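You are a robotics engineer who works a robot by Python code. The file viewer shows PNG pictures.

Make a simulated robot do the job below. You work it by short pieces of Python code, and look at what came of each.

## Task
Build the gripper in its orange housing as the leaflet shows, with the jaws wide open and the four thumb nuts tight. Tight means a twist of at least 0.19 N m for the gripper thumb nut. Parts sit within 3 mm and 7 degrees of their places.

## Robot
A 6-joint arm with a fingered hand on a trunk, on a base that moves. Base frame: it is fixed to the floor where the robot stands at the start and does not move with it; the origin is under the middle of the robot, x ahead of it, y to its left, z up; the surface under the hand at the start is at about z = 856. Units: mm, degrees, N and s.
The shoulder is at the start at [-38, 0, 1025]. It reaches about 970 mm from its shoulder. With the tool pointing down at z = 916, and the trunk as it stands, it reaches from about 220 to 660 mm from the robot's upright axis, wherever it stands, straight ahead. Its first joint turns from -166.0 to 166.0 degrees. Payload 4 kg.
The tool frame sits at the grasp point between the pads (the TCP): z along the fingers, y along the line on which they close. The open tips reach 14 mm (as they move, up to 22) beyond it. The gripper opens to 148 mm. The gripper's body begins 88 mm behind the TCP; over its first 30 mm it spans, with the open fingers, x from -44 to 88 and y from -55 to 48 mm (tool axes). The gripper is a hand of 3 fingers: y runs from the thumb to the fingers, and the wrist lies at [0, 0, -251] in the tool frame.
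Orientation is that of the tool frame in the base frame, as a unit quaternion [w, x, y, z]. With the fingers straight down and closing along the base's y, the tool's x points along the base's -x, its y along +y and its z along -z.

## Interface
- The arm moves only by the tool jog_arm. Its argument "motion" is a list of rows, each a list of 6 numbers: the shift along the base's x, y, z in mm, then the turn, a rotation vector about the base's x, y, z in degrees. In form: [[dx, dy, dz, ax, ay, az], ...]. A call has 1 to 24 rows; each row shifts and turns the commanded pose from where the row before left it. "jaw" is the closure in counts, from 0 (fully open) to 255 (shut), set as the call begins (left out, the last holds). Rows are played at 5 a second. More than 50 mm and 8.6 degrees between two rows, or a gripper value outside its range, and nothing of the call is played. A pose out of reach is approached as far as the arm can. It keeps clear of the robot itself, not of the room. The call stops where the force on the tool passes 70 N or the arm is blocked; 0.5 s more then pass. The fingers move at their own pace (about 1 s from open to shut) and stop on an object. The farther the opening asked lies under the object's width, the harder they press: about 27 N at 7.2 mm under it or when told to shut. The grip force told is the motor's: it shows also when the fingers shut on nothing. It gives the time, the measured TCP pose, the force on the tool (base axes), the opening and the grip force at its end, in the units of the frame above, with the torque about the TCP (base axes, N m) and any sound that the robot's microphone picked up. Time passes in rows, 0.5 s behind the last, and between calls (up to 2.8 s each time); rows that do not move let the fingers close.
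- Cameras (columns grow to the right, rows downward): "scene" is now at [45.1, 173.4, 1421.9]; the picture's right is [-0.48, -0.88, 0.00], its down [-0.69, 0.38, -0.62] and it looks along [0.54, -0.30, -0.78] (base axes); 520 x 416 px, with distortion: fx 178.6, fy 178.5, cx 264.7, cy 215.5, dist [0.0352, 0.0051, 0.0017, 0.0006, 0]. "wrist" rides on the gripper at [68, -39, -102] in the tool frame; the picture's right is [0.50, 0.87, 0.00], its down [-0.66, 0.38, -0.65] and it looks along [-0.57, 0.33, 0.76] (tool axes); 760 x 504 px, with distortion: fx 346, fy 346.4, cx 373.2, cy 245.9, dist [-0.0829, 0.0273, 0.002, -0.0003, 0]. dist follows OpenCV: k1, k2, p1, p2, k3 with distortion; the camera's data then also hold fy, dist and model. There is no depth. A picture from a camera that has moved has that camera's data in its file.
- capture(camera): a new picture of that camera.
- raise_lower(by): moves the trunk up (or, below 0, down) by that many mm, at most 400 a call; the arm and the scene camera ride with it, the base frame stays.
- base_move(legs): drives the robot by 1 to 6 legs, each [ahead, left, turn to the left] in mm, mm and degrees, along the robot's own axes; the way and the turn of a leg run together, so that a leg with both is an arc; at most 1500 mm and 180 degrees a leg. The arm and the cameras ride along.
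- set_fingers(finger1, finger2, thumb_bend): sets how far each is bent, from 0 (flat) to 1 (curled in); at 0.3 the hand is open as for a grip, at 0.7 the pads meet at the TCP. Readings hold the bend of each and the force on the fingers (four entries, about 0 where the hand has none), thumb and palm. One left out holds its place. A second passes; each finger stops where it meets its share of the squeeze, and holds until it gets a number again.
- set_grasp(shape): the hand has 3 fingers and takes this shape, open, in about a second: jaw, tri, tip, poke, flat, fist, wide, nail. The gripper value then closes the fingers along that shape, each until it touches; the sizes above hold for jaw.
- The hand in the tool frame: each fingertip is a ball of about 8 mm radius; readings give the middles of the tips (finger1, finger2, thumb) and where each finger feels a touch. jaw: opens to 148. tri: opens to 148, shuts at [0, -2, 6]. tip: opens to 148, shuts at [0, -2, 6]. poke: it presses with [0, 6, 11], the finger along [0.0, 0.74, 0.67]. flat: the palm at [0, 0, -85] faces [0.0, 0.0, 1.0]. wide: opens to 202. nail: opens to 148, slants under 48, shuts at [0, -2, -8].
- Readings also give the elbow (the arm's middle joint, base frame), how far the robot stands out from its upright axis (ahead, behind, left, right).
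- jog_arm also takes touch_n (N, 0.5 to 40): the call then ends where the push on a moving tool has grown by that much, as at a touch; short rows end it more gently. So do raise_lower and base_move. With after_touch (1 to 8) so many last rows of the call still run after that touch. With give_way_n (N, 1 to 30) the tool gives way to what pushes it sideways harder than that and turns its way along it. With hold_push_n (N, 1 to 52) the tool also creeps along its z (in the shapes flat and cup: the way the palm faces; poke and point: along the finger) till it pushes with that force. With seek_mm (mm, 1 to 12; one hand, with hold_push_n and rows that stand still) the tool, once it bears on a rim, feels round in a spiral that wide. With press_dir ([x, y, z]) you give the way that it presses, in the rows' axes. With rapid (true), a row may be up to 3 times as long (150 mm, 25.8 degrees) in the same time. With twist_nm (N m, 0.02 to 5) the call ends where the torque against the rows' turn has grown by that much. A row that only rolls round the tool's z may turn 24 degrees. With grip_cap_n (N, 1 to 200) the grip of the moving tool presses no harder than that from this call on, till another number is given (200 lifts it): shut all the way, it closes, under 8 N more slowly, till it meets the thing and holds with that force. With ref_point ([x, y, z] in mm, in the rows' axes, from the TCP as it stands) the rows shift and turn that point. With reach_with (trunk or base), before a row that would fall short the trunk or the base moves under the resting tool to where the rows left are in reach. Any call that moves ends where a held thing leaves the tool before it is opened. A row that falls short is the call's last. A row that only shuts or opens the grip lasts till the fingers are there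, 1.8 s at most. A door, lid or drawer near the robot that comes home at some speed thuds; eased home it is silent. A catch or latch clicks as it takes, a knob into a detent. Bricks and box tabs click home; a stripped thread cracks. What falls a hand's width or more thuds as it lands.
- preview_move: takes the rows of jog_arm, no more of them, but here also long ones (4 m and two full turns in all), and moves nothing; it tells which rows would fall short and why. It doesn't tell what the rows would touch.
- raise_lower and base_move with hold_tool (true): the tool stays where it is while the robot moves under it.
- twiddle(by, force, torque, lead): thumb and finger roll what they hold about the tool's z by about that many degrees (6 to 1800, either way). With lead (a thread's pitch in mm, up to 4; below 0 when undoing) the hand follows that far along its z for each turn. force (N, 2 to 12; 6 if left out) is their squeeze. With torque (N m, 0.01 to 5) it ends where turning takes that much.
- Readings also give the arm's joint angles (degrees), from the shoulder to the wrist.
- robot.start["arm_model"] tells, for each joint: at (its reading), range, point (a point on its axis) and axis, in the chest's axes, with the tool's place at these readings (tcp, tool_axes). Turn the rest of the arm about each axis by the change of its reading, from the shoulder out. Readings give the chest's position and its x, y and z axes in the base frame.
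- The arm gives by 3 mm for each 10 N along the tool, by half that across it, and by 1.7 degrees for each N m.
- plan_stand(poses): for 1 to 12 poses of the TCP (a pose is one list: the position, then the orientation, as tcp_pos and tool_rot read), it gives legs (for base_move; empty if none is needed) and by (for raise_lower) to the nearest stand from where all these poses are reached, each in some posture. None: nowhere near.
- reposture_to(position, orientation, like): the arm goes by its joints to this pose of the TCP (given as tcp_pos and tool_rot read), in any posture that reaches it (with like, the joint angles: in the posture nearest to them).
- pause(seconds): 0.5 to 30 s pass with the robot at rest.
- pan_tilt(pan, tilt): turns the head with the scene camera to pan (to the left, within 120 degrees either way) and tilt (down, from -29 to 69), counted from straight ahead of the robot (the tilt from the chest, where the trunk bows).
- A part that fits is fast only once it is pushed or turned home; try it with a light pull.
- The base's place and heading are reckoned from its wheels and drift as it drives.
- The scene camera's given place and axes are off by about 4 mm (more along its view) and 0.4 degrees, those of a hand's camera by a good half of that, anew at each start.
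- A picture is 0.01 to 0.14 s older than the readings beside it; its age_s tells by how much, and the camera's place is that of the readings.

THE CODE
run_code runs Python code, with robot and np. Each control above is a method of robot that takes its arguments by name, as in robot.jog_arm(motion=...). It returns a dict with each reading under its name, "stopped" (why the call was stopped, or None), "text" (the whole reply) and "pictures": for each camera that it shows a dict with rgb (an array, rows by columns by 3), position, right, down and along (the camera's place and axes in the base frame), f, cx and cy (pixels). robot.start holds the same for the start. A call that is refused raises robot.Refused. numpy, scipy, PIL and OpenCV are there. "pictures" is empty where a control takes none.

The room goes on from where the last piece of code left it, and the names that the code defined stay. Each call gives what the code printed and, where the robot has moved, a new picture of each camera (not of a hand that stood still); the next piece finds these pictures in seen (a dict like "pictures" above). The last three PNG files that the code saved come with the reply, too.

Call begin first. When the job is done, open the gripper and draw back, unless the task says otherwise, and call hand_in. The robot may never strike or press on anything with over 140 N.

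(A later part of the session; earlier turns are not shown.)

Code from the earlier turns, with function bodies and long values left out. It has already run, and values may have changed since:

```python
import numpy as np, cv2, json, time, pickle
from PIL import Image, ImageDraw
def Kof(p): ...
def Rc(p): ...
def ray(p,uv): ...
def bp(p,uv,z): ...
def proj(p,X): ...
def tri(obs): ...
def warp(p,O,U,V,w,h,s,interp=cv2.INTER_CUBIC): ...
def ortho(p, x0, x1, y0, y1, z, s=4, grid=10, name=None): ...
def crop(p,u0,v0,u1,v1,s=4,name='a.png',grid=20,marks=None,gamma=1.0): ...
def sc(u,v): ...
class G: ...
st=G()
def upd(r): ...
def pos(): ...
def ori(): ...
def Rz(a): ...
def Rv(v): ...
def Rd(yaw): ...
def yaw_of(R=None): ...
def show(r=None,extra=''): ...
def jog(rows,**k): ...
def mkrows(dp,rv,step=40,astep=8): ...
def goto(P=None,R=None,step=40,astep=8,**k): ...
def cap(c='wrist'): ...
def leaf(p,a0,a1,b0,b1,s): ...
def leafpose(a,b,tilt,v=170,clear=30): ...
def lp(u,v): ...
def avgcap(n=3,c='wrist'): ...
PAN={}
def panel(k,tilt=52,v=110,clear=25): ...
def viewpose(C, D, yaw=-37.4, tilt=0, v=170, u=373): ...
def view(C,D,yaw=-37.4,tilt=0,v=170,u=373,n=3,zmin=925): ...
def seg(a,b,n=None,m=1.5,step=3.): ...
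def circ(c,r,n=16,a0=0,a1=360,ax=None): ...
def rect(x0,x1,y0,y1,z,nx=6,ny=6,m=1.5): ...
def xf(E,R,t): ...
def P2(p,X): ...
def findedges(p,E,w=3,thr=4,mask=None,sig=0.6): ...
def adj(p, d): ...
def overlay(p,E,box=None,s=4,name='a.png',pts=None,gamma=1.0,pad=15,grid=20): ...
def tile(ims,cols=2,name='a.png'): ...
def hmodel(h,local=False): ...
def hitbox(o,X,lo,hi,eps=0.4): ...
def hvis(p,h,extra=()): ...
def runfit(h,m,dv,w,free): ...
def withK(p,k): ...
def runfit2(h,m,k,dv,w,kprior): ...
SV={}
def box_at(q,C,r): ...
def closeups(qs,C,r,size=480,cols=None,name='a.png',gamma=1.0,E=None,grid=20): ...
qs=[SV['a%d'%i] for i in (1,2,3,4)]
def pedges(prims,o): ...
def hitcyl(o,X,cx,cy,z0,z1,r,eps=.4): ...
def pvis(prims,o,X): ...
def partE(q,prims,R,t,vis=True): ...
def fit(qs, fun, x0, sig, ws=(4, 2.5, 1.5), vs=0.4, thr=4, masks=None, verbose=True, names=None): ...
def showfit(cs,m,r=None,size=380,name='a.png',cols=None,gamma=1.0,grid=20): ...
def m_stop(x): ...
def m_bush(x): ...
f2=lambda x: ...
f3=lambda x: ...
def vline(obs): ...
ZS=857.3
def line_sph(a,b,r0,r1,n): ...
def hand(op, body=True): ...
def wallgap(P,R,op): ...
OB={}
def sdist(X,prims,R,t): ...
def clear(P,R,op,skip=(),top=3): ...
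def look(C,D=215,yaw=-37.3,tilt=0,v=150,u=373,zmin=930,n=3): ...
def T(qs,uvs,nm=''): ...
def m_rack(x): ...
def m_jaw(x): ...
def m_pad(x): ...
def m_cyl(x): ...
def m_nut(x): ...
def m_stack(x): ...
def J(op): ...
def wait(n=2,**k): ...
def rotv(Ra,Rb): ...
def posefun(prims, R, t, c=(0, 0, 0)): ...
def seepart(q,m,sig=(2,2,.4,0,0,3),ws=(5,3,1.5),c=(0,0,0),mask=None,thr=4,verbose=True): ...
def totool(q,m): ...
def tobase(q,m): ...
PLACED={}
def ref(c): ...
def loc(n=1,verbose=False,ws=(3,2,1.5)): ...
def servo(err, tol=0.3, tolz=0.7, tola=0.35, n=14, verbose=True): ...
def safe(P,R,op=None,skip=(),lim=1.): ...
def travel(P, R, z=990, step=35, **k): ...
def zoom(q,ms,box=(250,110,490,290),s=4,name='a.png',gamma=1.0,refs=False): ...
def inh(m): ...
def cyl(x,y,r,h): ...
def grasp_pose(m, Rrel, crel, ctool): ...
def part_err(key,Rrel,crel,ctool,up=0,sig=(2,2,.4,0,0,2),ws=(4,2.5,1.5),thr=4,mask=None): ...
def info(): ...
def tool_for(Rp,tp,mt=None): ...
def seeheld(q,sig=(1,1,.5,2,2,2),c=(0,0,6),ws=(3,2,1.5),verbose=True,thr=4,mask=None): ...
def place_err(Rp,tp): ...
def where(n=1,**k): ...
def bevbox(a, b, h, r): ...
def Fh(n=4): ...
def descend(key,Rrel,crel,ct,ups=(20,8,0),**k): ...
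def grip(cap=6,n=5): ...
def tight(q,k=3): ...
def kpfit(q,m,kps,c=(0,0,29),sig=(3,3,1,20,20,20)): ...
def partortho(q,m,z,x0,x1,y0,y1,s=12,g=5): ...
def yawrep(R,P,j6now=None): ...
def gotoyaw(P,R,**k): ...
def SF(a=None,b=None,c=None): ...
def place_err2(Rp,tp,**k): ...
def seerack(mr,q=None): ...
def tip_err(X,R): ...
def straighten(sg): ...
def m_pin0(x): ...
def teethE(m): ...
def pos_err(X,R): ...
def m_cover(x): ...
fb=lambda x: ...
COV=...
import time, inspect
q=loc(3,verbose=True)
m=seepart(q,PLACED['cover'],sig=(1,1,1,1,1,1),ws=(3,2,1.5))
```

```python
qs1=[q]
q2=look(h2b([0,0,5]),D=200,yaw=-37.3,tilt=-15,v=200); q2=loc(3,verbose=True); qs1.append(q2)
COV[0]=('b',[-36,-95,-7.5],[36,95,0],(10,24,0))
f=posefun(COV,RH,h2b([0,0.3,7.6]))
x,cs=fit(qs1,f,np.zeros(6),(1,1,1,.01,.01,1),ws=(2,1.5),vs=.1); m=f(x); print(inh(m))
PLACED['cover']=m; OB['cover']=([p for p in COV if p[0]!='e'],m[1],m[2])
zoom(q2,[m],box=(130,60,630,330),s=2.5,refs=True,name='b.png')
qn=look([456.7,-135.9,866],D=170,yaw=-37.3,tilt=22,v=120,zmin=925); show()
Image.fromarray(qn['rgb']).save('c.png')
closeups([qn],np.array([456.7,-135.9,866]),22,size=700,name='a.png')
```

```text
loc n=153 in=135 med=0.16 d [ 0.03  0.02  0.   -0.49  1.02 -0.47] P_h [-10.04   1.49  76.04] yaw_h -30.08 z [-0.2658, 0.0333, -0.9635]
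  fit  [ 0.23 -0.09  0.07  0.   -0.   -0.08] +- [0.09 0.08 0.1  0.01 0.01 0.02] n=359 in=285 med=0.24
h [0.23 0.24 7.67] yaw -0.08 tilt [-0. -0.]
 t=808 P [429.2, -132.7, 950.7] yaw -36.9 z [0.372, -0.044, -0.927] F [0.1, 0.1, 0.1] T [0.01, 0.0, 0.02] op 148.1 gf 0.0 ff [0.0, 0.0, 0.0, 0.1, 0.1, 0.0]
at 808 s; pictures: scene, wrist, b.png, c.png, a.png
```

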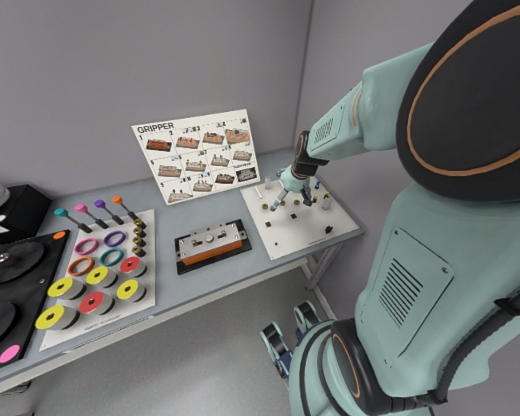

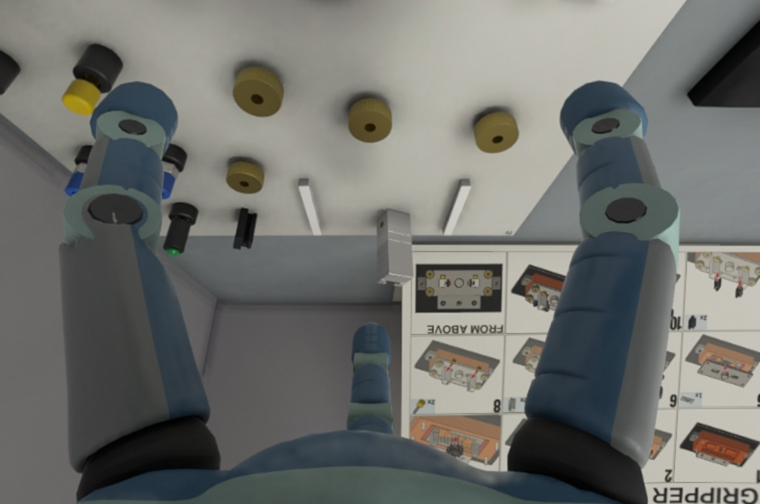

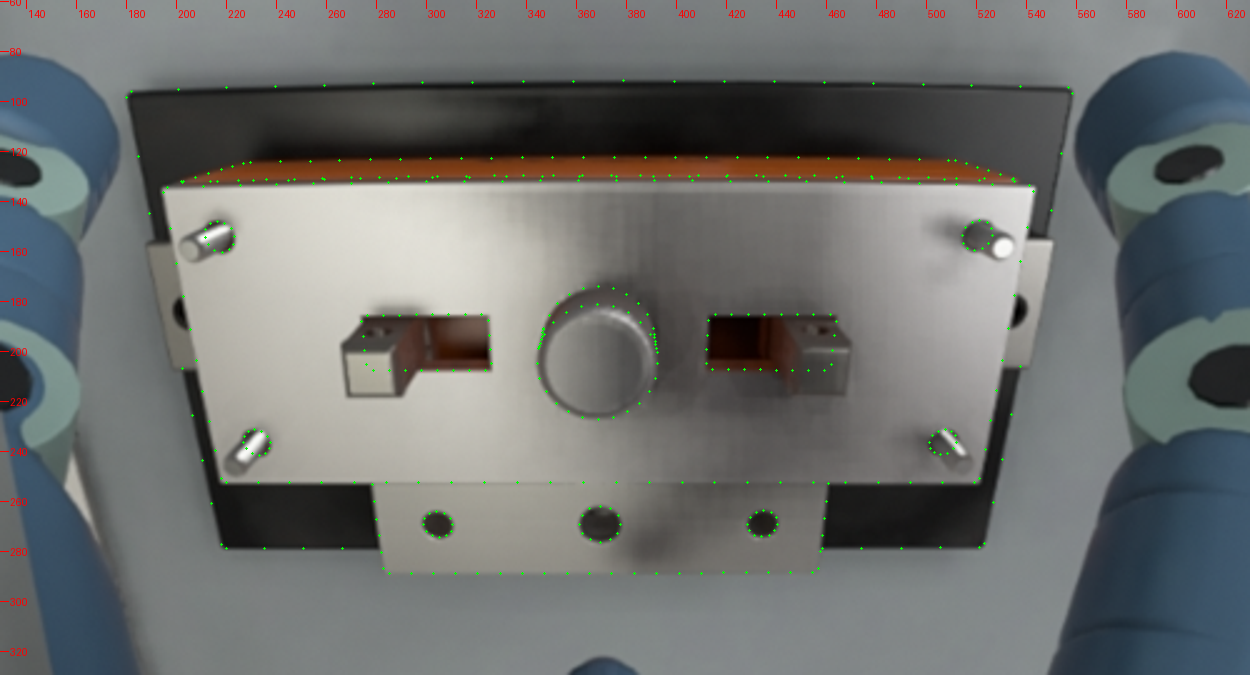

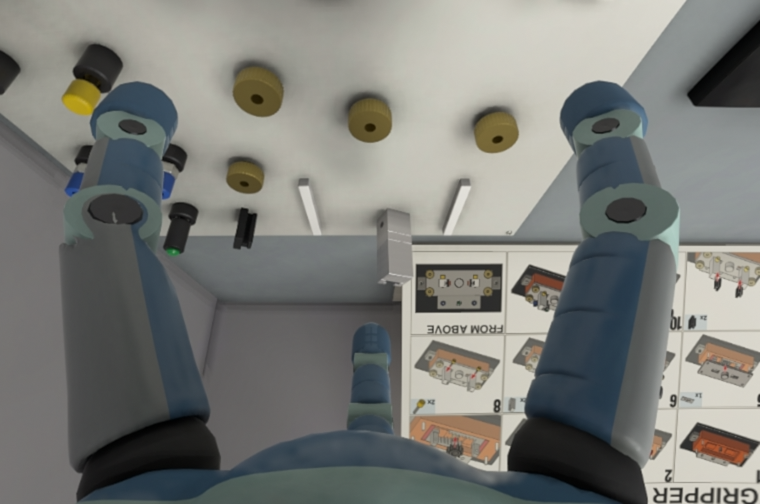

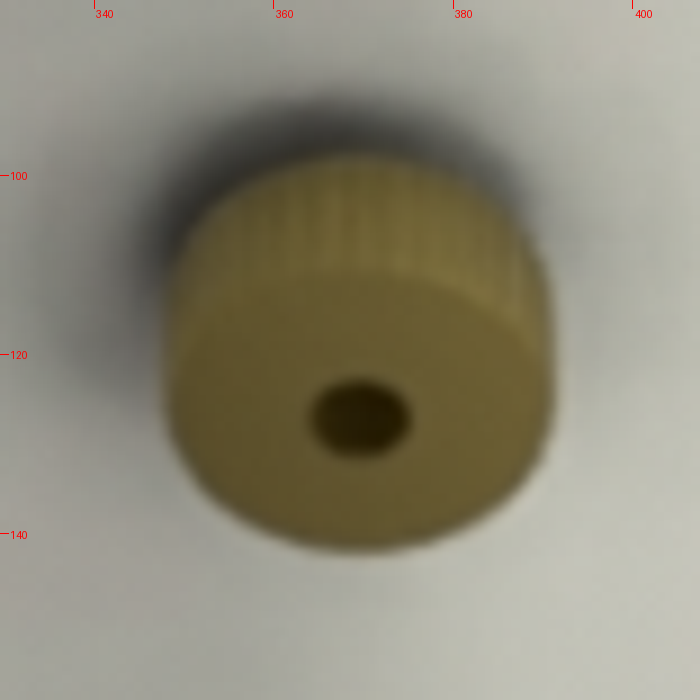

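```python
def m_nut2(x): return [('c',0,0,x[4],x[5],x[3],(24,24,4)),('e',circ([0,0,x[5]],x[6],12)),('C',0,0,0,x[4],6)],np.eye(3),x[:3]
print(type(SV),type(PAN), list(SV.keys()) if isinstance(SV,dict) else len(SV))
allq=[qn]+list(qs if isinstance(qs,list) else [])
for k in ('nut1','nut2','nut3','nut4'):
    t=OB[k][2]
    x,cs=fit([qn],m_nut2,[t[0],t[1],ZS,12,5,15,3],[3,3,0,.01,1,.01,.3],ws=(5,3,1.5),vs=0)
try:
    print([ (type(p),getattr(p,'size',None)) for p in (PAN.values() if isinstance(PAN,dict) else PAN)][:3], list(PAN.keys()) if isinstance(PAN,dict) else len(PAN))
except Exception as e: print(e)
import dis
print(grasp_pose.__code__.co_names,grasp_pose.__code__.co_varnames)
print(grasp_pose((None,np.eye(3),np.array([0,0,0.])),Rd(10),(0,0,10),(0,0,6)))
```

```text
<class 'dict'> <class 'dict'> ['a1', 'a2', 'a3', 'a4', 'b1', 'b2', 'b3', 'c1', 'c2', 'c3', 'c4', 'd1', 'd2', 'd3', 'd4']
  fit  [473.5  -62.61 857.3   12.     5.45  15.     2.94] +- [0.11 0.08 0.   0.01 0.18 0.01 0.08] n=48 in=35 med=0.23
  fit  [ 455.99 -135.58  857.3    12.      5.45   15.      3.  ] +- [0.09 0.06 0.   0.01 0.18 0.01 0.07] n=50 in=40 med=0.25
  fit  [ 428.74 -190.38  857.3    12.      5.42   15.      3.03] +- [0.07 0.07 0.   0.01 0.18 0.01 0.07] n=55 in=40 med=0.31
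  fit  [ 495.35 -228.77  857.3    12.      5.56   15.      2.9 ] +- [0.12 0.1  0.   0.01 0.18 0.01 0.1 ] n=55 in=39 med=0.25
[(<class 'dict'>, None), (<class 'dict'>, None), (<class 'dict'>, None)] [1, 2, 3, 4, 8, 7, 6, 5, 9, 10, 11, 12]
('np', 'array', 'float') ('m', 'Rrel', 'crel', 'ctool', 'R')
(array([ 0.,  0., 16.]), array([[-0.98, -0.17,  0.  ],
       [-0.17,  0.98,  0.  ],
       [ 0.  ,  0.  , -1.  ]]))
at 808 s; pictures: none, as the robot has not moved
```

```python
ims=[]
for k in (6,7,8,9):
    ims.append(Image.fromarray(PAN[k]['rgb']).rotate(180))
tile(ims,2,'a.png')
print(PAN[6].keys())
```

```text
dict_keys(['position', 'right', 'down', 'along', 'f', 'cx', 'cy', 'fy', 'dist', 'model', 'age_s', 'rgb'])
at 808 s; pictures: a.png
```

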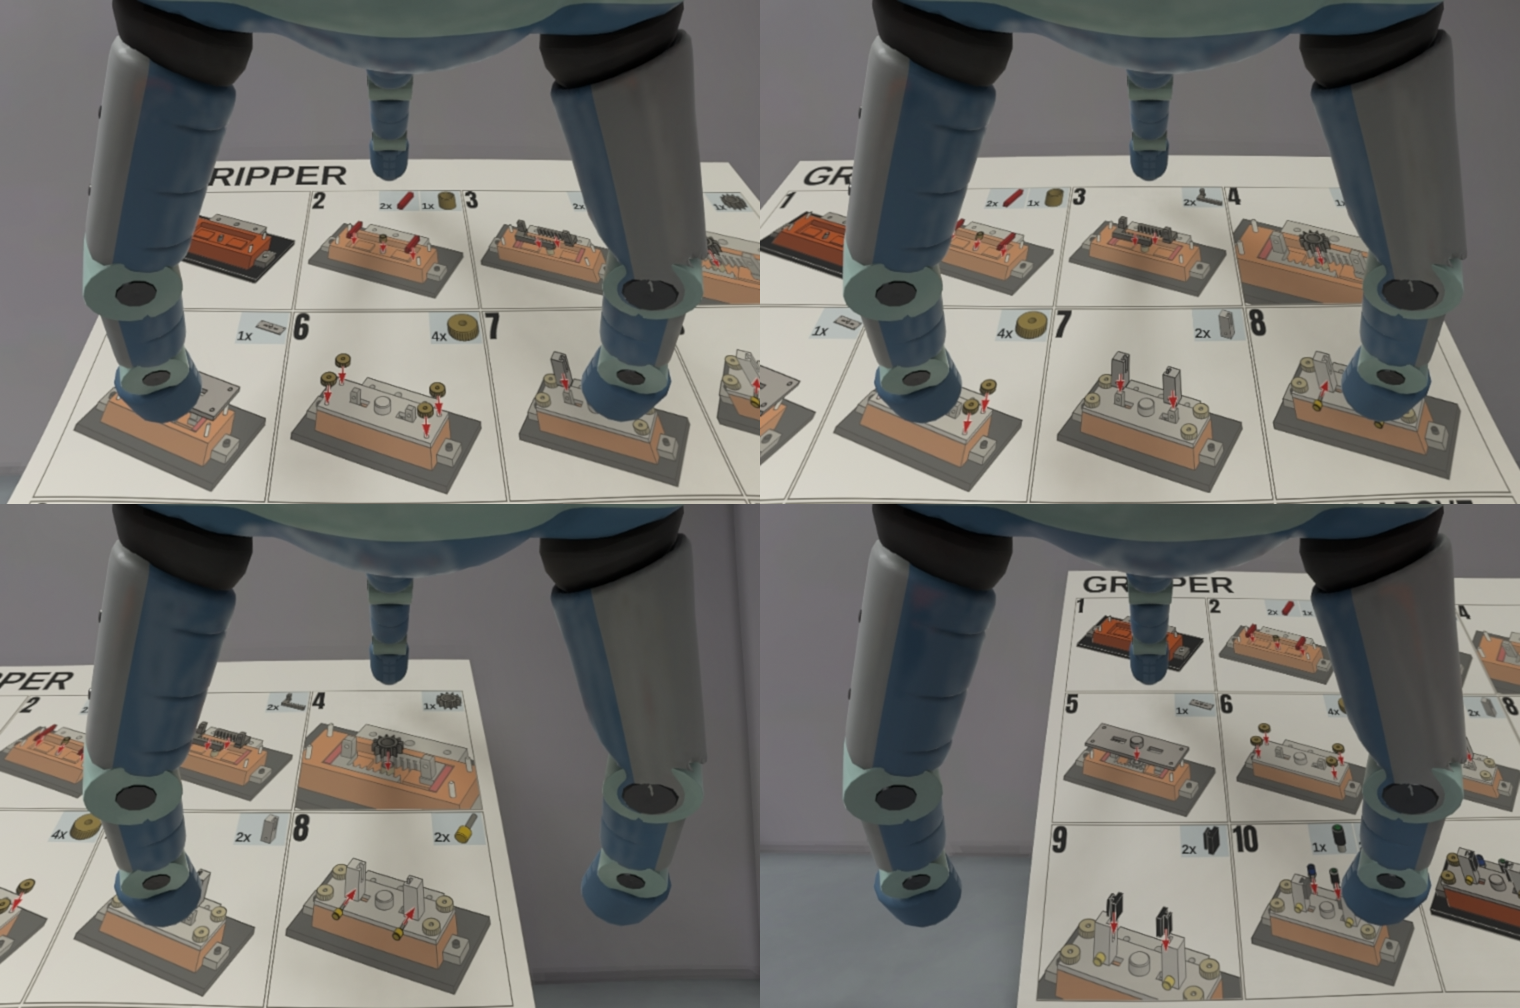

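```python
NUTM=[('c',0,0,5.4,15,12,(24,24,4)),('e',circ([0,0,15],3,12)),('C',0,0,0,5.4,6)]
for k in ('nut1','nut2','nut3','nut4'): OB[k]=(NUTM,np.eye(3),OB[k][2])
ZC=7.6
SP={'FL':(25,84),'FR':(25,-84),'NL':(-25,84),'NR':(-25,-84)}
for k,(a,b) in SP.items():
    OB['tmp']=(NUTM,np.eye(3),h2b([-a,b,ZC]))
    print(k)
    for zc in (10.5,):
        print('  ',[(y,clear(h2b([a,b,ZC+zc+6]),Rd(y+TH),30,skip=('studs','cover','housing','bushH'),top=1)[0][1]) for y in range(-90,31,10)])
OB.pop('tmp')
for k in ('nut1','nut2','nut3','nut4'):
    print(k,[(y,)+clear(OB[k][2]+[0,0,16.5],Rd(y+TH),38,skip=(k,'sheet'),top=1)[0] for y in range(-90,31,15)])
```

```text
FL
   [(-90, -3.1), (-80, -2.0), (-70, 1.0), (-60, 3.8), (-50, -0.9), (-40, -4.9), (-30, -6.7), (-20, -2.4), (-10, 3.0), (0, 5.5), (10, 1.0), (20, -2.0), (30, -3.1)]
FR
   [(-90, -3.1), (-80, -2.0), (-70, 1.0), (-60, 5.5), (-50, 2.8), (-40, -2.7), (-30, -7.0), (-20, -4.9), (-10, -0.9), (0, 3.7), (10, 1.0), (20, -2.0), (30, -3.1)]
NL
   [(-90, -6.8), (-80, -4.8), (-70, -0.9), (-60, 3.7), (-50, 1.0), (-40, -2.0), (-30, -3.1), (-20, -2.0), (-10, 1.0), (0, 5.5), (10, 2.9), (20, -2.6), (30, -6.8)]
NR
   [(-90, -6.7), (-80, -2.3), (-70, 3.2), (-60, 5.5), (-50, 1.0), (-40, -2.0), (-30, -3.1), (-20, -2.0), (-10, 1.0), (0, 3.7), (10, -0.9), (20, -4.9), (30, -6.7)]
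nut1 [(-90, 'nut2', 29.3), (-75, 'bar1', 25.0), (-60, 'bar1', 16.9), (-45, 'bar1', 11.7), (-30, 'bar1', 10.6), (-15, 'bar1', 13.6), (0, 'nut2', 16.9), (15, 'nut2', 21.4), (30, 'nut2', 29.3)]
nut2 [(-90, 'nut1', 22.6), (-75, 'nut1', 17.4), (-60, 'nut1', 16.9), (-45, 'nut3', 10.9), (-30, 'nut3', 5.1), (-15, 'nut3', 4.0), (0, 'nut3', 8.2), (15, 'nut3', 15.8), (30, 'nut1', 22.6)]
nut3 [(-90, 'nut2', 5.1), (-75, 'nut2', 4.0), (-60, 'nut2', 8.2), (-45, 'nut2', 15.8), (-30, 'pin1', 16.0), (-15, 'pin1', 10.0), (0, 'pin1', 12.5), (15, 'nut2', 10.9), (30, 'nut2', 5.1)]
nut4 [(-90, 'bar2', -1.5), (-75, 'bar2', -1.7), (-60, 'padA', 2.7), (-45, 'fit1', 0.9), (-30, 'fit1', -10.3), (-15, 'fit1', -11.3), (0, 'fit1', -2.7), (15, 'bar2', 2.0), (30, 'bar2', -1.5)]
at 808 s; pictures: none, as the robot has not moved
```

```python
def picknut(key,yh,op=36,zc=10.6,cap=8):
    R=Rd(yh+TH); P,_=grasp_pose(OB[key],R,(0,0,zc),(0,0,6))
    print(clear(P,R,op,skip=(key,)))
    wait(1,jaw=J(op)); travel(P+[0,0,40],R,z=975)
    err=part_err(key,R,(0,0,zc),(0,0,6),up=40,sig=(3,3,.4,0,0,0),ws=(6,3,1.5)); err(); print('  seen off',st.m[2]-OB[key][2])
    descend(key,R,(0,0,zc),(0,0,6),ups=(18,7,0),sig=(2,2,.4,0,0,0),mask=tight)
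    zoom(st.q,[st.m],name='b.png')
    grip(cap,6)
    q=snap(2); m=seepart(q,st.m,sig=(2,2,.4,1,1,0),mask=tight(q),c=(0,0,10)); st.held=totool(q,m); print('in tool',st.held[2]); zoom(q,[m],name='a.png')
picknut('nut1',0)
```

```text
[('sheet', 2.6), ('nut2', 17.6), ('bar1', 21.2)]
  seen off [ 0.27  0.74 -0.36]
  servo [0.6, 0.66, 0.44] left [ 0.07  0.44 -0.32 -0.29  0.07  0.33]
 t=821 P [474.8, -62.6, 874.0] yaw -7.7 z [0.0, 0.004, -1.0] F [-0.9, 0.0, 0.0] T [0.0, -0.01, -0.02] op 22.8 gf 5.5 ff [4.0, 4.7, 0.0, 0.0, 4.6, 0.0]  
   tips [[16.2, 9.9, 5.2], [-14.7, 8.8, 4.4], [0.4, -18.2, 5.2]] touch [[12.2, 6.2, 4.8], [-10.1, 6.0, 4.6], [-0.7, -11.9, 4.3]] op 22.8 gf 5.5 ff [4.0, 4.7, 0.0, 0.0, 4.6, 0.0] F [0.21, -0.06, 0.07]
  fit  [-0.38 -0.15  0.45  0.2  -0.35  0.  ] +- [0.23 0.12 0.31 0.73 0.57 0.  ] n=34 in=20 med=0.35
in tool [ 0.4   0.28 16.65]
at 821 s; pictures: scene, wrist, b.png, a.png
```

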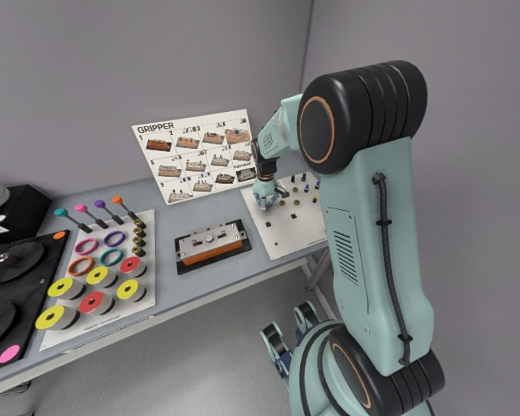

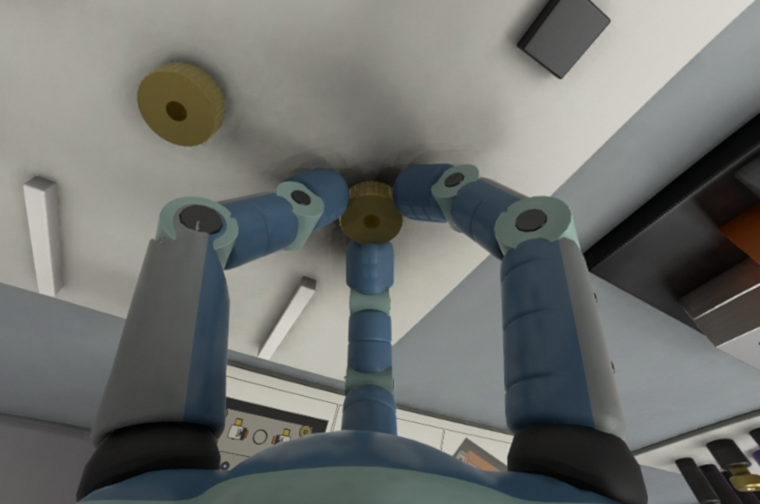

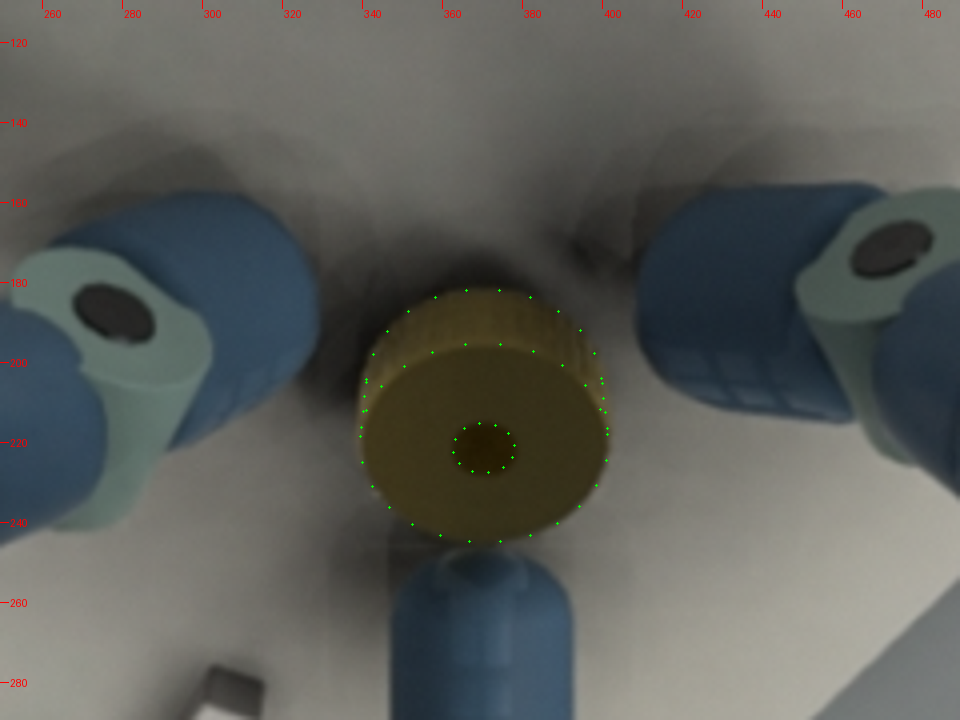

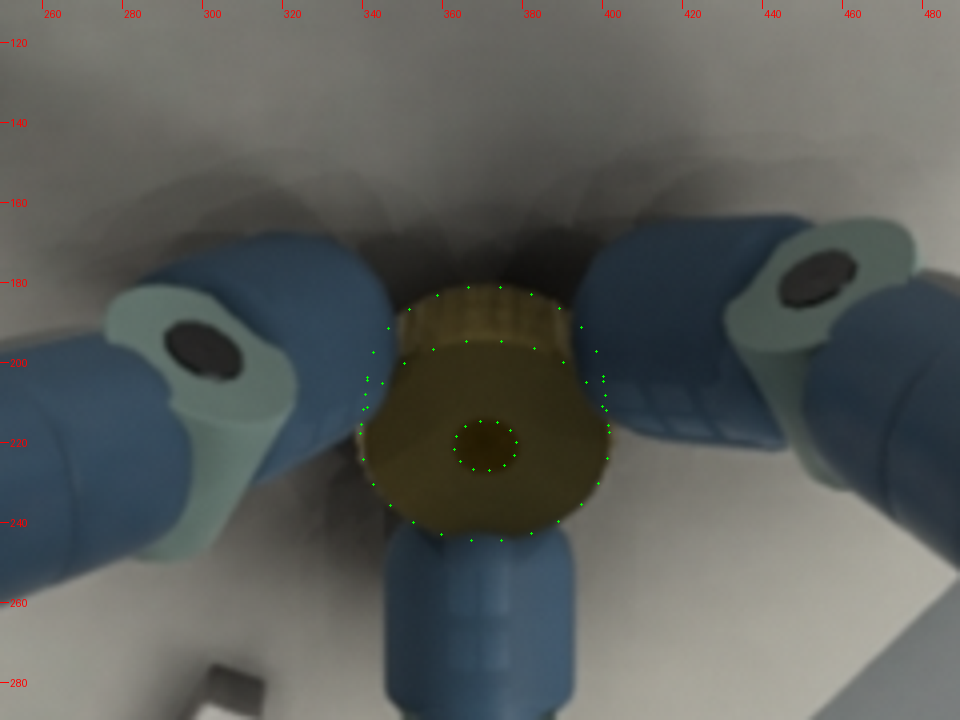

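```python
OB.pop('nut1')
st.extra=[e for e in st.extra if e is not PLACED['cover']]+[PLACED['cover']]
POSTS=([('b',[-5.9,-53.4,7.6],[5.9,-41.6,28.4],(3,3,4)),('b',[-5.9,41.7,7.6],[5.9,53.5,28.4],(3,3,4))],RH,OH)
goto(pos()+[0,0,25],None,step=8); show()
def stud(k,z): return h2b([SP[k][0],SP[k][1],z])
R=Rd(0+TH)
def nutP(k,z,R): return stud(k,z)-R@st.held[2]
travel(nutP('NR',22+12,R),R,z=975); show(); info()
q,m=where(mask=tight(snap(1)),sig=(1,1,.6,.01,.01,.01),c=(0,0,10)); print(totool(q,m)[2])
zoom(q,[m],box=(200,60,620,330),s=3,refs=True)
```

```text
t=823 P [474.4, -62.9, 898.3] yaw -7.7 z [0.0, 0.004, -1.0] F [-0.1, 0.4, -0.1] T [0.03, -0.04, 0.02] op 22.9 gf 5.5 ff [4.0, 4.6, 0.0, 0.1, 4.4, 0.0]  
 t=827 P [366.9, 104.6, 952.2] yaw -7.3 z [0.002, 0.002, -1.0] F [0.2, -0.5, -0.2] T [-0.01, -0.03, 0.01] op 22.2 gf 5.3 ff [4.2, 4.5, 0.1, 0.1, 4.5, 0.1]  
   tips [[16.2, 9.2, 4.8], [-14.7, 9.0, 5.5], [0.4, -18.2, 5.2]] touch [[11.8, 6.3, 4.5], [-10.7, 5.5, 5.2], [-0.8, -12.4, 5.7]] op 22.2 gf 5.3 ff [4.2, 4.5, 0.1, 0.1, 4.5, 0.1] F [0.38, -0.09, -0.56]
   held by arm h [-24.06 -82.86  33.68] yaw 7.77 tilt [-0.43 -0.12] (212, 143, 0.2102951538295732)
   held as seen h [-24.12 -82.86  33.76] yaw 7.77 tilt [-0.43 -0.12]
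[ 0.46  0.28 16.57]
at 827 s; pictures: scene, wrist, a.png
```

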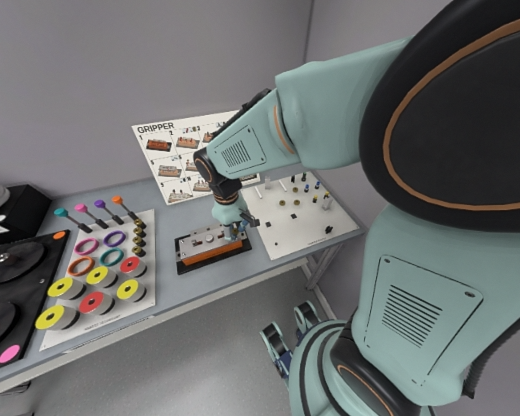

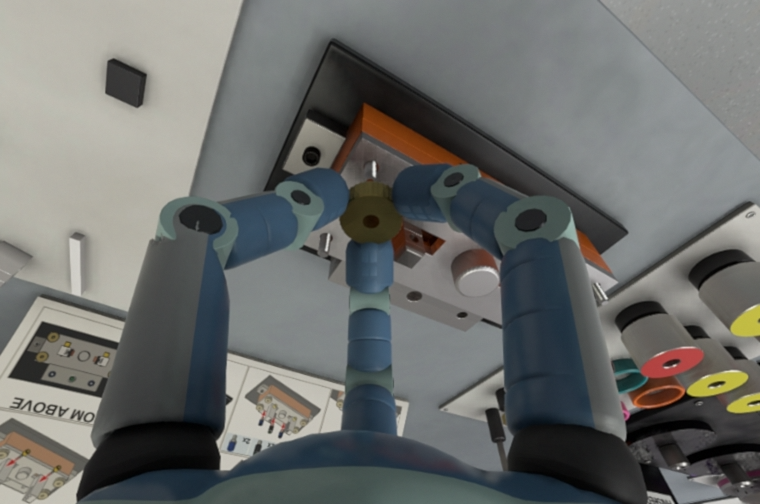

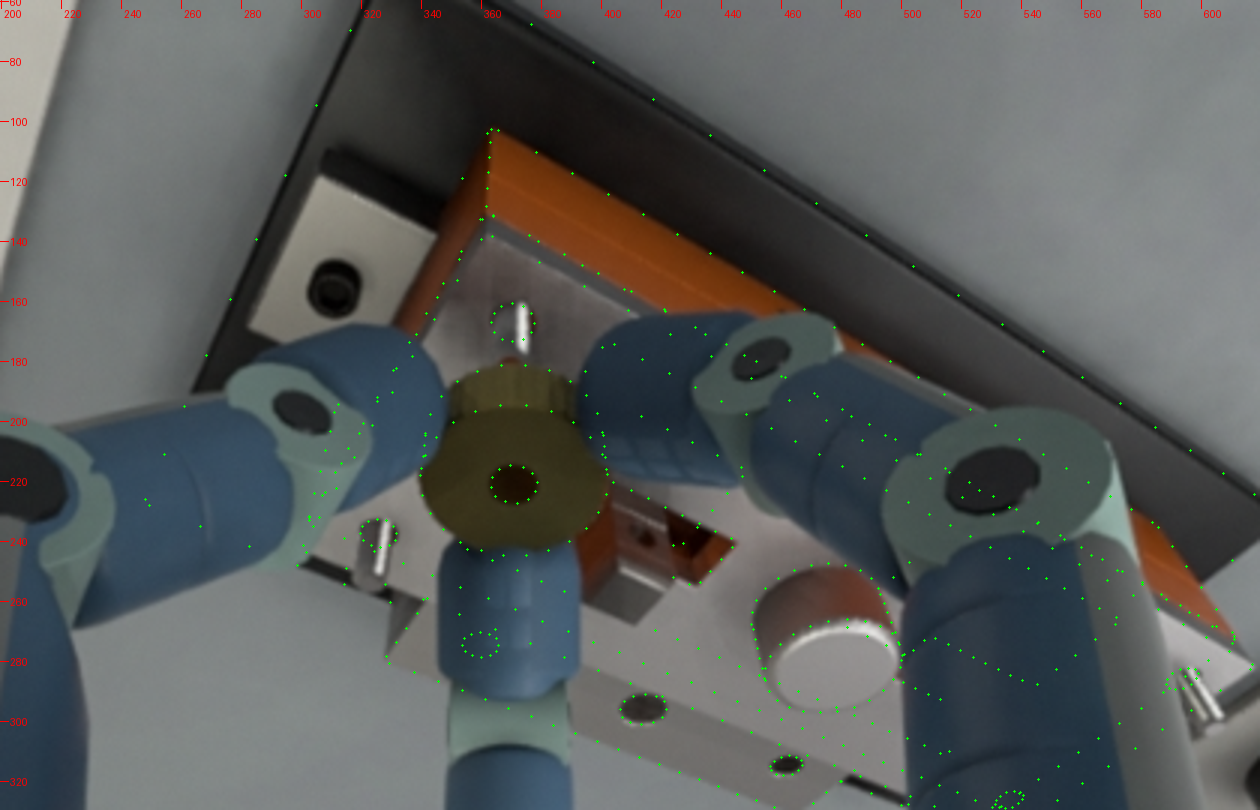

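```python
def nut_err(k,z,R):
    def err():
        q=loc(); st.q=q; return stud(k,z)-(q['P']+q['R']@st.held[2]),rotv(R,q['R'])
    return err
def nutat():
    q=loc(); st.q=q; X=b2h(q['P']+q['R']@st.held[2]); return X
servo(nut_err('NR',24.5,R),tol=.25,tolz=.8,tola=.4)
F0=Fh(4); print(F0,nutat())
for i in range(12):
    r=jog([[0,0,-1]]+[[0]*6]); F=Fh(2); X=nutat(); print(i,F-F0,X,r['stopped'])
    if (F-F0)[2]>1.5 or np.hypot(*(F-F0)[:2])>3: break
info(); q,m=where(mask=tight(st.q),sig=(1,1,.6,3,3,.01),c=(0,0,10))
zoom(q,[m],box=(280,120,460,270),s=6,refs=True)
```

```text
servo [1.48, 0.65, 0.83, 0.83, 0.69, 0.55, 0.97, 0.93, 0.91, 0.82, 0.8, 0.78, 0.77, 0.27] left [ 0.27  0.05 -0.23  0.04  0.08  0.14]
[ 0.05  0.14 -0.58] [-25.33 -84.05  24.67]
0 [ 0.33 -0.32 -0.33] [-25.25 -84.06  23.44] None
1 [ 0.17 -0.41  0.39] [-25.21 -84.03  21.78] None
2 [-0.03 -0.28  0.48] [-25.23 -84.07  21.14] None
3 [-0.24  0.05  0.21] [-25.25 -84.08  19.99] None
4 [ 0.49 -0.16  0.21] [-25.22 -84.06  19.3 ] None
5 [-0.11 -0.4   0.09] [-25.19 -84.06  18.21] None
6 [0.04 0.01 0.2 ] [-25.12 -84.01  17.41] None
7 [ 0.41  0.31 -0.25] [-25.13 -84.02  16.21] None
8 [0.27 0.45 0.21] [-25.03 -84.03  15.  ] None
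9 [ 0.88 -0.45  0.35] [-25.6  -83.69  14.8 ] None
10 [0.86 0.22 0.49] [-25.36 -83.78  13.04] None
11 [ 0.31 -0.21  0.51] [-25.4  -83.77  13.07] None
   tips [[16.0, 9.6, 5.2], [-15.4, 9.1, 5.1], [0.4, -18.2, 5.2]] touch [[10.9, 5.2, 4.9], [-9.6, 6.9, 6.1], [-1.0, -12.1, 6.1]] op 21.5 gf 5.7 ff [4.0, 3.9, 0.1, 0.0, 3.8, 0.0] F [0.35, -0.12, -0.07]
   held by arm h [-25.39 -83.77  13.05] yaw 7.52 tilt [-0.33  0.04] (200, 131, 0.21514956966510523)
   held as seen h [-25.97 -84.32  13.51] yaw 7.53 tilt [1.74 1.81]
at 847 s; pictures: scene, wrist, a.png
```

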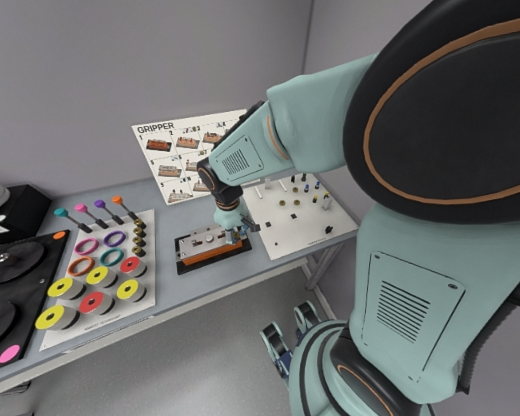

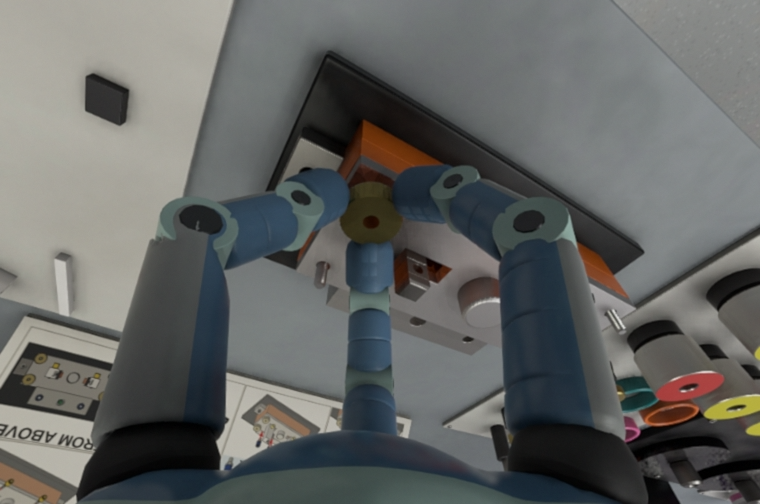

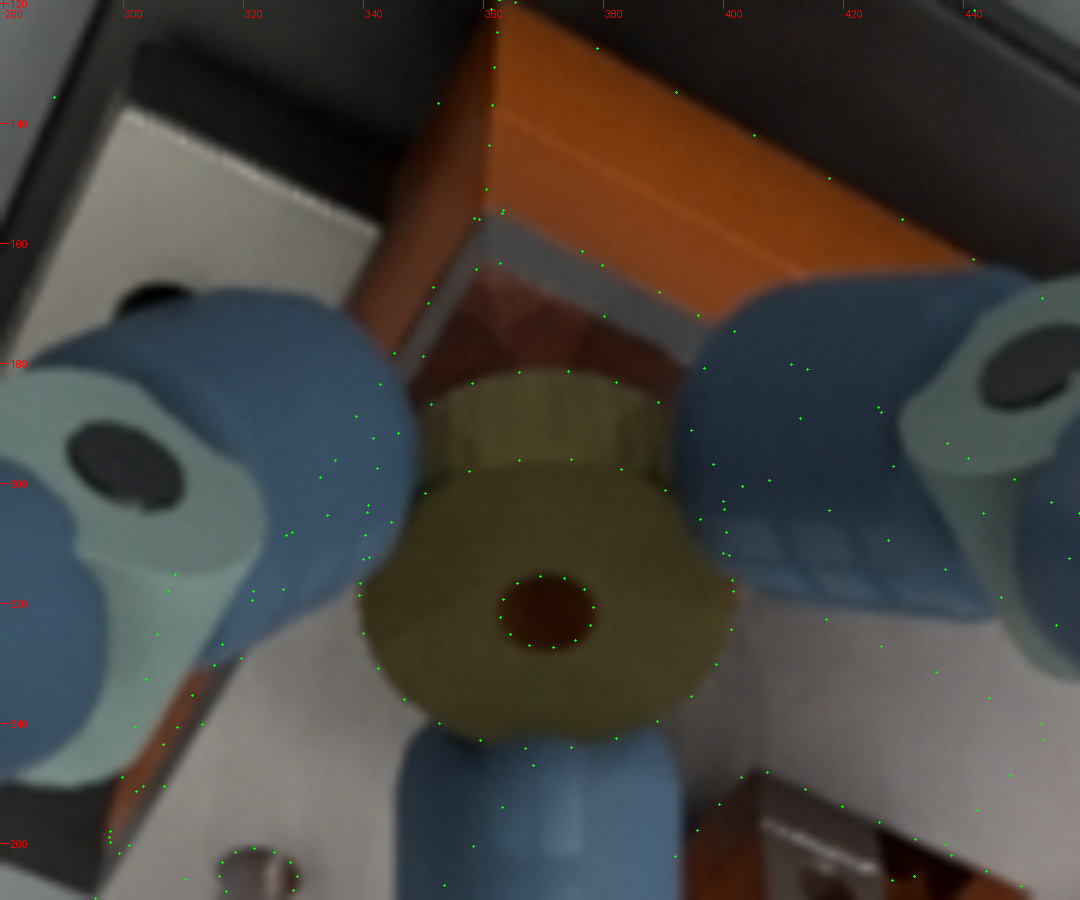

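```python
for i in range(10):
    r=jog([[0,0,-.8]]+[[0]*6]); F=Fh(2); X=nutat(); print(i,F-F0,X,r['stopped'])
    if (F-F0)[2]>1.5 or np.hypot(*(F-F0)[:2])>3: break
info(); q,m=where(mask=tight(st.q),sig=(1,1,.6,1,1,.01),c=(0,0,10))
zoom(q,[m],box=(280,120,460,270),s=6,refs=True)
```

```text
0 [ 0.31 -0.19  0.57] [-25.29 -84.15  11.96] None
1 [ 0.05 -0.07  0.09] [-25.24 -84.1   11.93] None
2 [0.76 0.26 1.94] [-25.01 -84.06  11.27] None
   tips [[15.5, 9.3, 5.6], [-14.8, 8.8, 6.1], [0.4, -18.2, 5.2]] touch [[11.2, 6.3, 4.7], [-10.2, 6.0, 5.3], [-1.2, -12.2, 5.4]] op 22.3 gf 5.5 ff [4.8, 5.3, 0.1, 0.0, 4.6, 0.1] F [0.86, 0.29, 1.36]
   held by arm h [-25.01 -84.05  11.28] yaw 7.48 tilt [-0.38  0.05] (201, 128, 0.2351628616279056)
   held as seen h [-25.22 -84.38  11.91] yaw 7.48 tilt [-0.04  0.37]
at 850 s; pictures: scene, wrist, a.png
```

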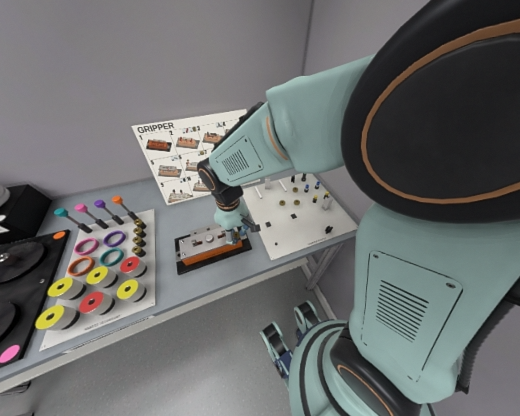

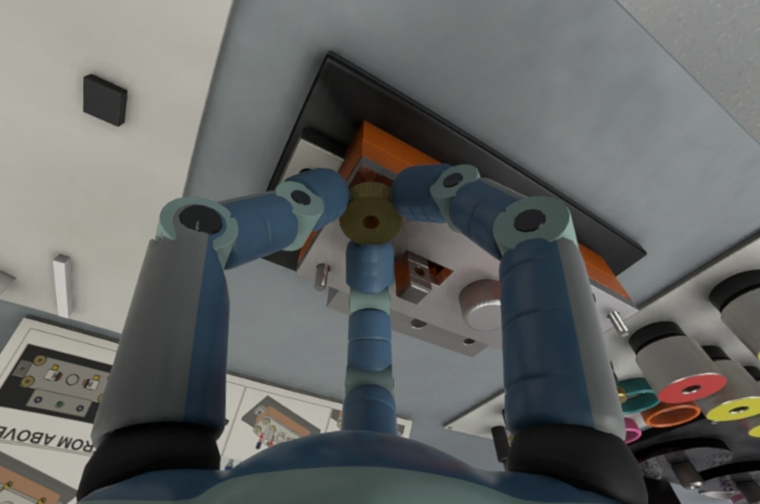

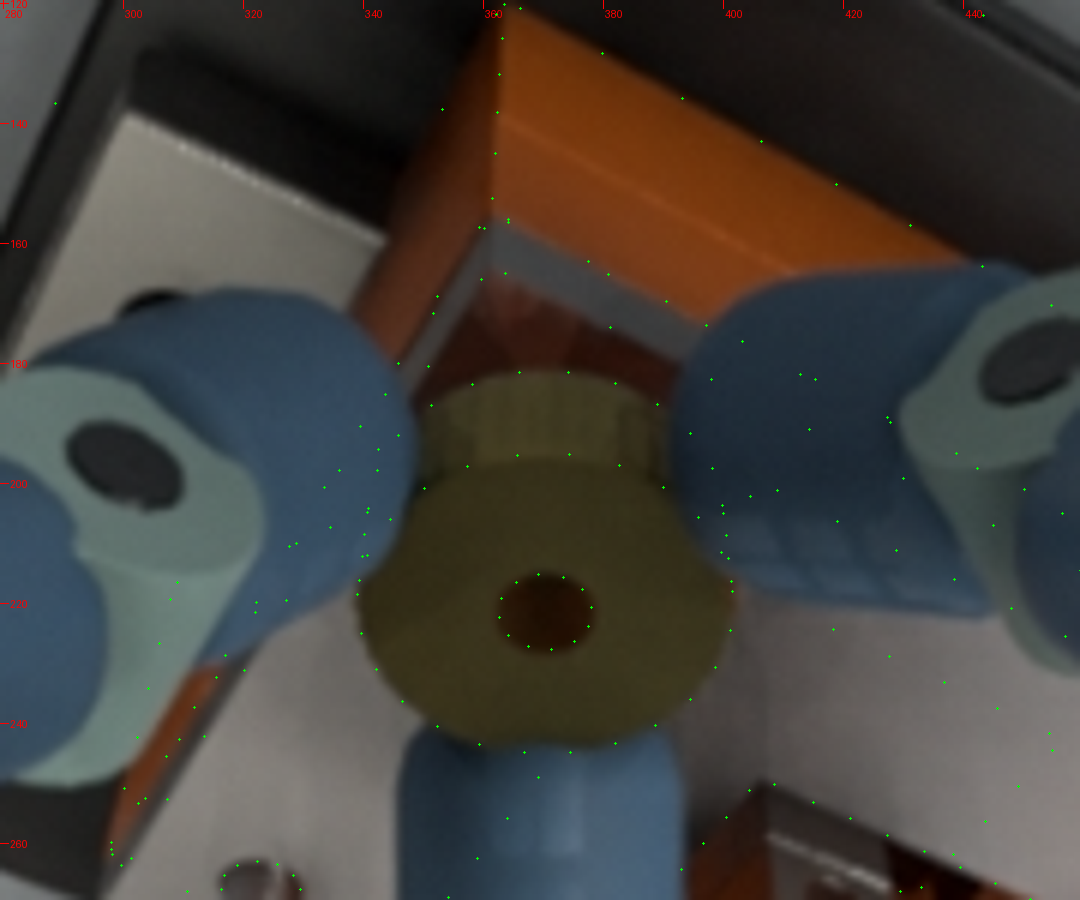

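```python
j0=st.r['joint angles']
r=upd(robot.twiddle(by=20,force=6,lead=1.0,torque=0.1)); print(r['text']); print(j0)
X=nutat(); print(X)
m=seepart(st.q,(NUTM,np.eye(3),stud('NR',11.6)),sig=(.01,.01,2,.01,.01,0),mask=tight(st.q)); print(inh(m))
zoom(st.q,[m],box=(280,120,460,270),s=6)
```

```text
time: 855.6
tcp_pos: [365.6, 104.1, 931.1]
tool_rot: [-0.001, 0.237, 0.972, -0.001]
contact_force: [0.3, 0.2, -0.5]
mean force: [0.03, 0.18, 0.58]
ft_torque: [0.0, 0.04, 0.04]
opening: 30.4
grip_force: 0.0
shape: tip
bend: [0.61, 0.62, 0.62]
finger forces: [0.1, 0.0, 0.1, 0.0, 0.0, 0.1]
fingertips: [[21.0, 12.4, 6.2], [-20.0, 11.8, 6.4], [0.5, -23.1, 6.1]]
joint angles: [-15.9, 4.2, 0.0, 116.1, -3.9, 49.4, -44.4]
elbow: [93.5, 15.2, 1374.6]
trunk travel left (down, up): [-175.0, 142.0]
robot x, y, heading: [-2.3, -0.4, -0.1]
stands out: [431.0, 313.0, 356.0, 260.0]
chest position: [-67.4, 0.7, 1030.1]
chest axes: [[0.9823, 0.0, -0.1875], [0.0, 1.0, 0.0], [0.1875, 0.0, 0.9823]]
head pan, tilt: [-28.8, 51.8]
fingers rolled: 20.0
strokes: 1
[-15.9, 4.1, 0.0, 116.1, -4.0, 49.5, -64.2]
[-24.63 -84.02  10.49]
  fit  [-0.   -0.    0.05  0.    0.    0.  ] +- [0.01 0.01 0.08 0.01 0.01 0.  ] n=47 in=31 med=0.39
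h [-25.   -84.    11.65] yaw 7.34 tilt [ 0. -0.]
at 856 s; pictures: scene, wrist, a.png
```

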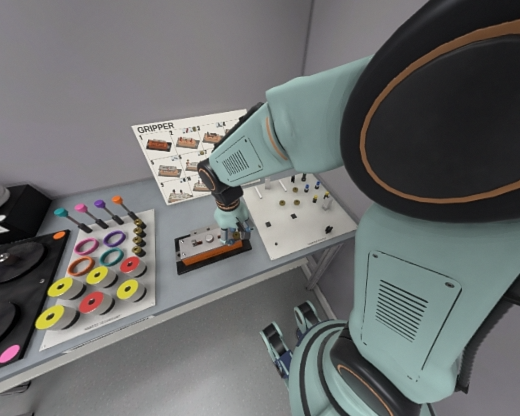

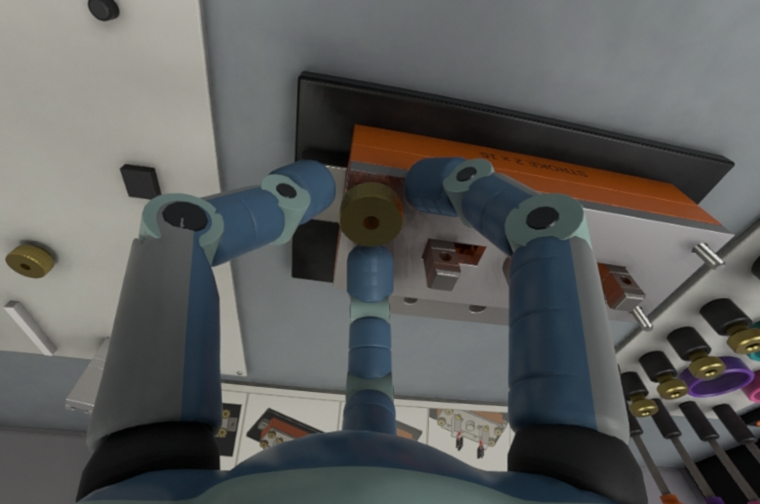

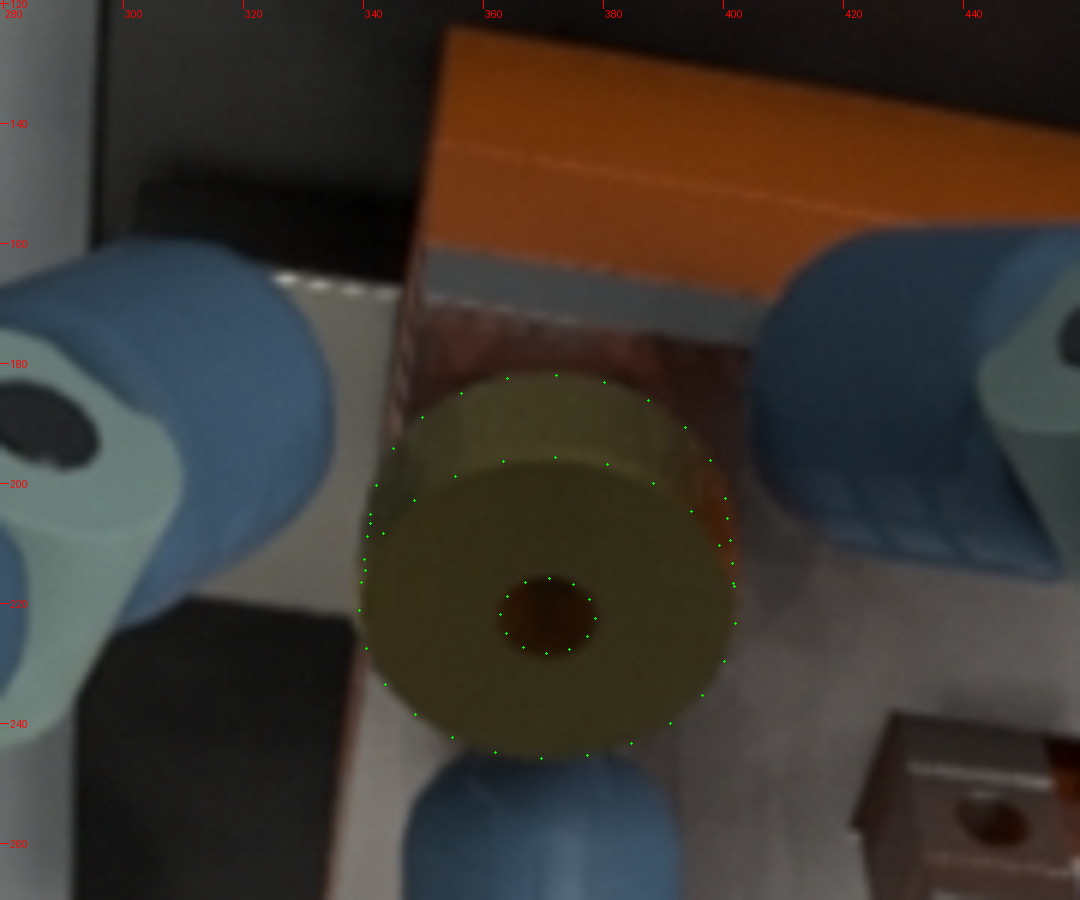

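```python
src='''
NZ={}
def nutz(k,q=None):
    q=q or loc(); st.q=q
    m=seepart(q,(NUTM,np.eye(3),stud(k,NZ[k])),sig=(.01,.01,1.5,.01,.01,0),mask=tight(q),ws=(3,2,1.5),verbose=False)
    NZ[k]=float(b2h(m[2])[2]); OB['n'+k]=(NUTM,np.eye(3),stud(k,NZ[k])); st.m=m; return NZ[k]
def window(k,y0,zc,op=28,lim=1.0):
    P=stud(k,NZ[k]+zc+6); ok=lambda y:clear(P,Rd(y+TH),op,skip=('n'+k,'cover','housing','bushH','studs'),top=1)[0][1]>lim
    assert ok(y0),'no room'
    a=b=y0
    while a<y0+60 and ok(a+2): a+=2
    while b>y0-60 and ok(b-2): b-=2
    return a,b
def Tz(n=4):
    return float(np.mean([wait(1)['ft_torque'][2] for i in range(n)]))
CT=np.array([.45,.15,6.])
def align(k,y,zc,tol=.55):
    R=Rd(y+TH)
    for i in range(3):
        q=loc(); st.q=q; d=stud(k,NZ[k]+zc)-(q['P']+q['R']@CT); rv=rotv(R,q['R'])
        if np.hypot(*d[:2])<tol and abs(d[2])<.7 and np.linalg.norm(rv[:2])<.6 and abs(rv[2])<1.5: break
        jog(mkrows(d,rv,6,8))
    else: q=loc(); st.q=q
    return q
def stroke(k,y0,zc=11.3,cap=8,push=.5,tw=.1,pitch=1.,verbose=True):
    a,b=window(k,y0,zc)
    y=yaw_of()-TH; n=int(np.ceil(abs(a-y)/20))
    if n: jog([[0,0,0,0,0,(a-y)/n]]*n)
    q=align(k,a,zc); z=nutz(k,q)
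    wait(2,jaw=255,grip_cap_n=cap)
    for i in range(4):
        if min(np.array(st.r['finger forces'])[[0,1,4]])>1.5: break
        wait(1)
    D=yaw_of()-TH-b; n=int(np.ceil(D/10))
    r=jog([[0,0,-push]]+[[0,0,-pitch*D/360/n,0,0,-D/n]]*n,twist_nm=tw)
    turned=D-(yaw_of()-TH-b); out=(z,turned,r['ft_torque'][2],r['stopped'])
    if verbose: print('  %s z=%.2f win %s turned %.0f T %s F %s gf %s %s'%(k,z,(a,b),turned,r['ft_torque'],r['contact_force'],r['grip_force'],r['stopped'] or ''))
    wait(1,jaw=J(28)); 
    return out
'''
open('lib16.py','w').write(src); exec(src)
st.held=None; NZ['NR']=11.65; nutz('NR'); print(NZ, window('NR',-30,11.3))
for i in range(4): o=stroke('NR',-30)
print(nutz('NR')); zoom(st.q,[st.m],box=(280,120,460,270),s=6)
```

```text
{'NR': 11.648342301156047} (8, -76)
  NR z=11.65 win (8, -76) turned 84 T [-0.01, 0.0, 0.0] F [-2.0, -1.6, -0.2] gf 8.0 
  NR z=11.44 win (8, -76) turned 84 T [0.0, 0.06, 0.02] F [-2.4, 1.2, 0.7] gf 7.9 
  NR z=11.17 win (8, -76) turned 85 T [0.01, 0.02, -0.01] F [-1.6, -2.1, -0.6] gf 6.1 
  NR z=10.95 win (8, -76) turned 84 T [0.04, -0.03, 0.02] F [0.9, 2.5, 1.2] gf 8.0 
10.826336783380269
at 882 s; pictures: scene, wrist, a.png
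```

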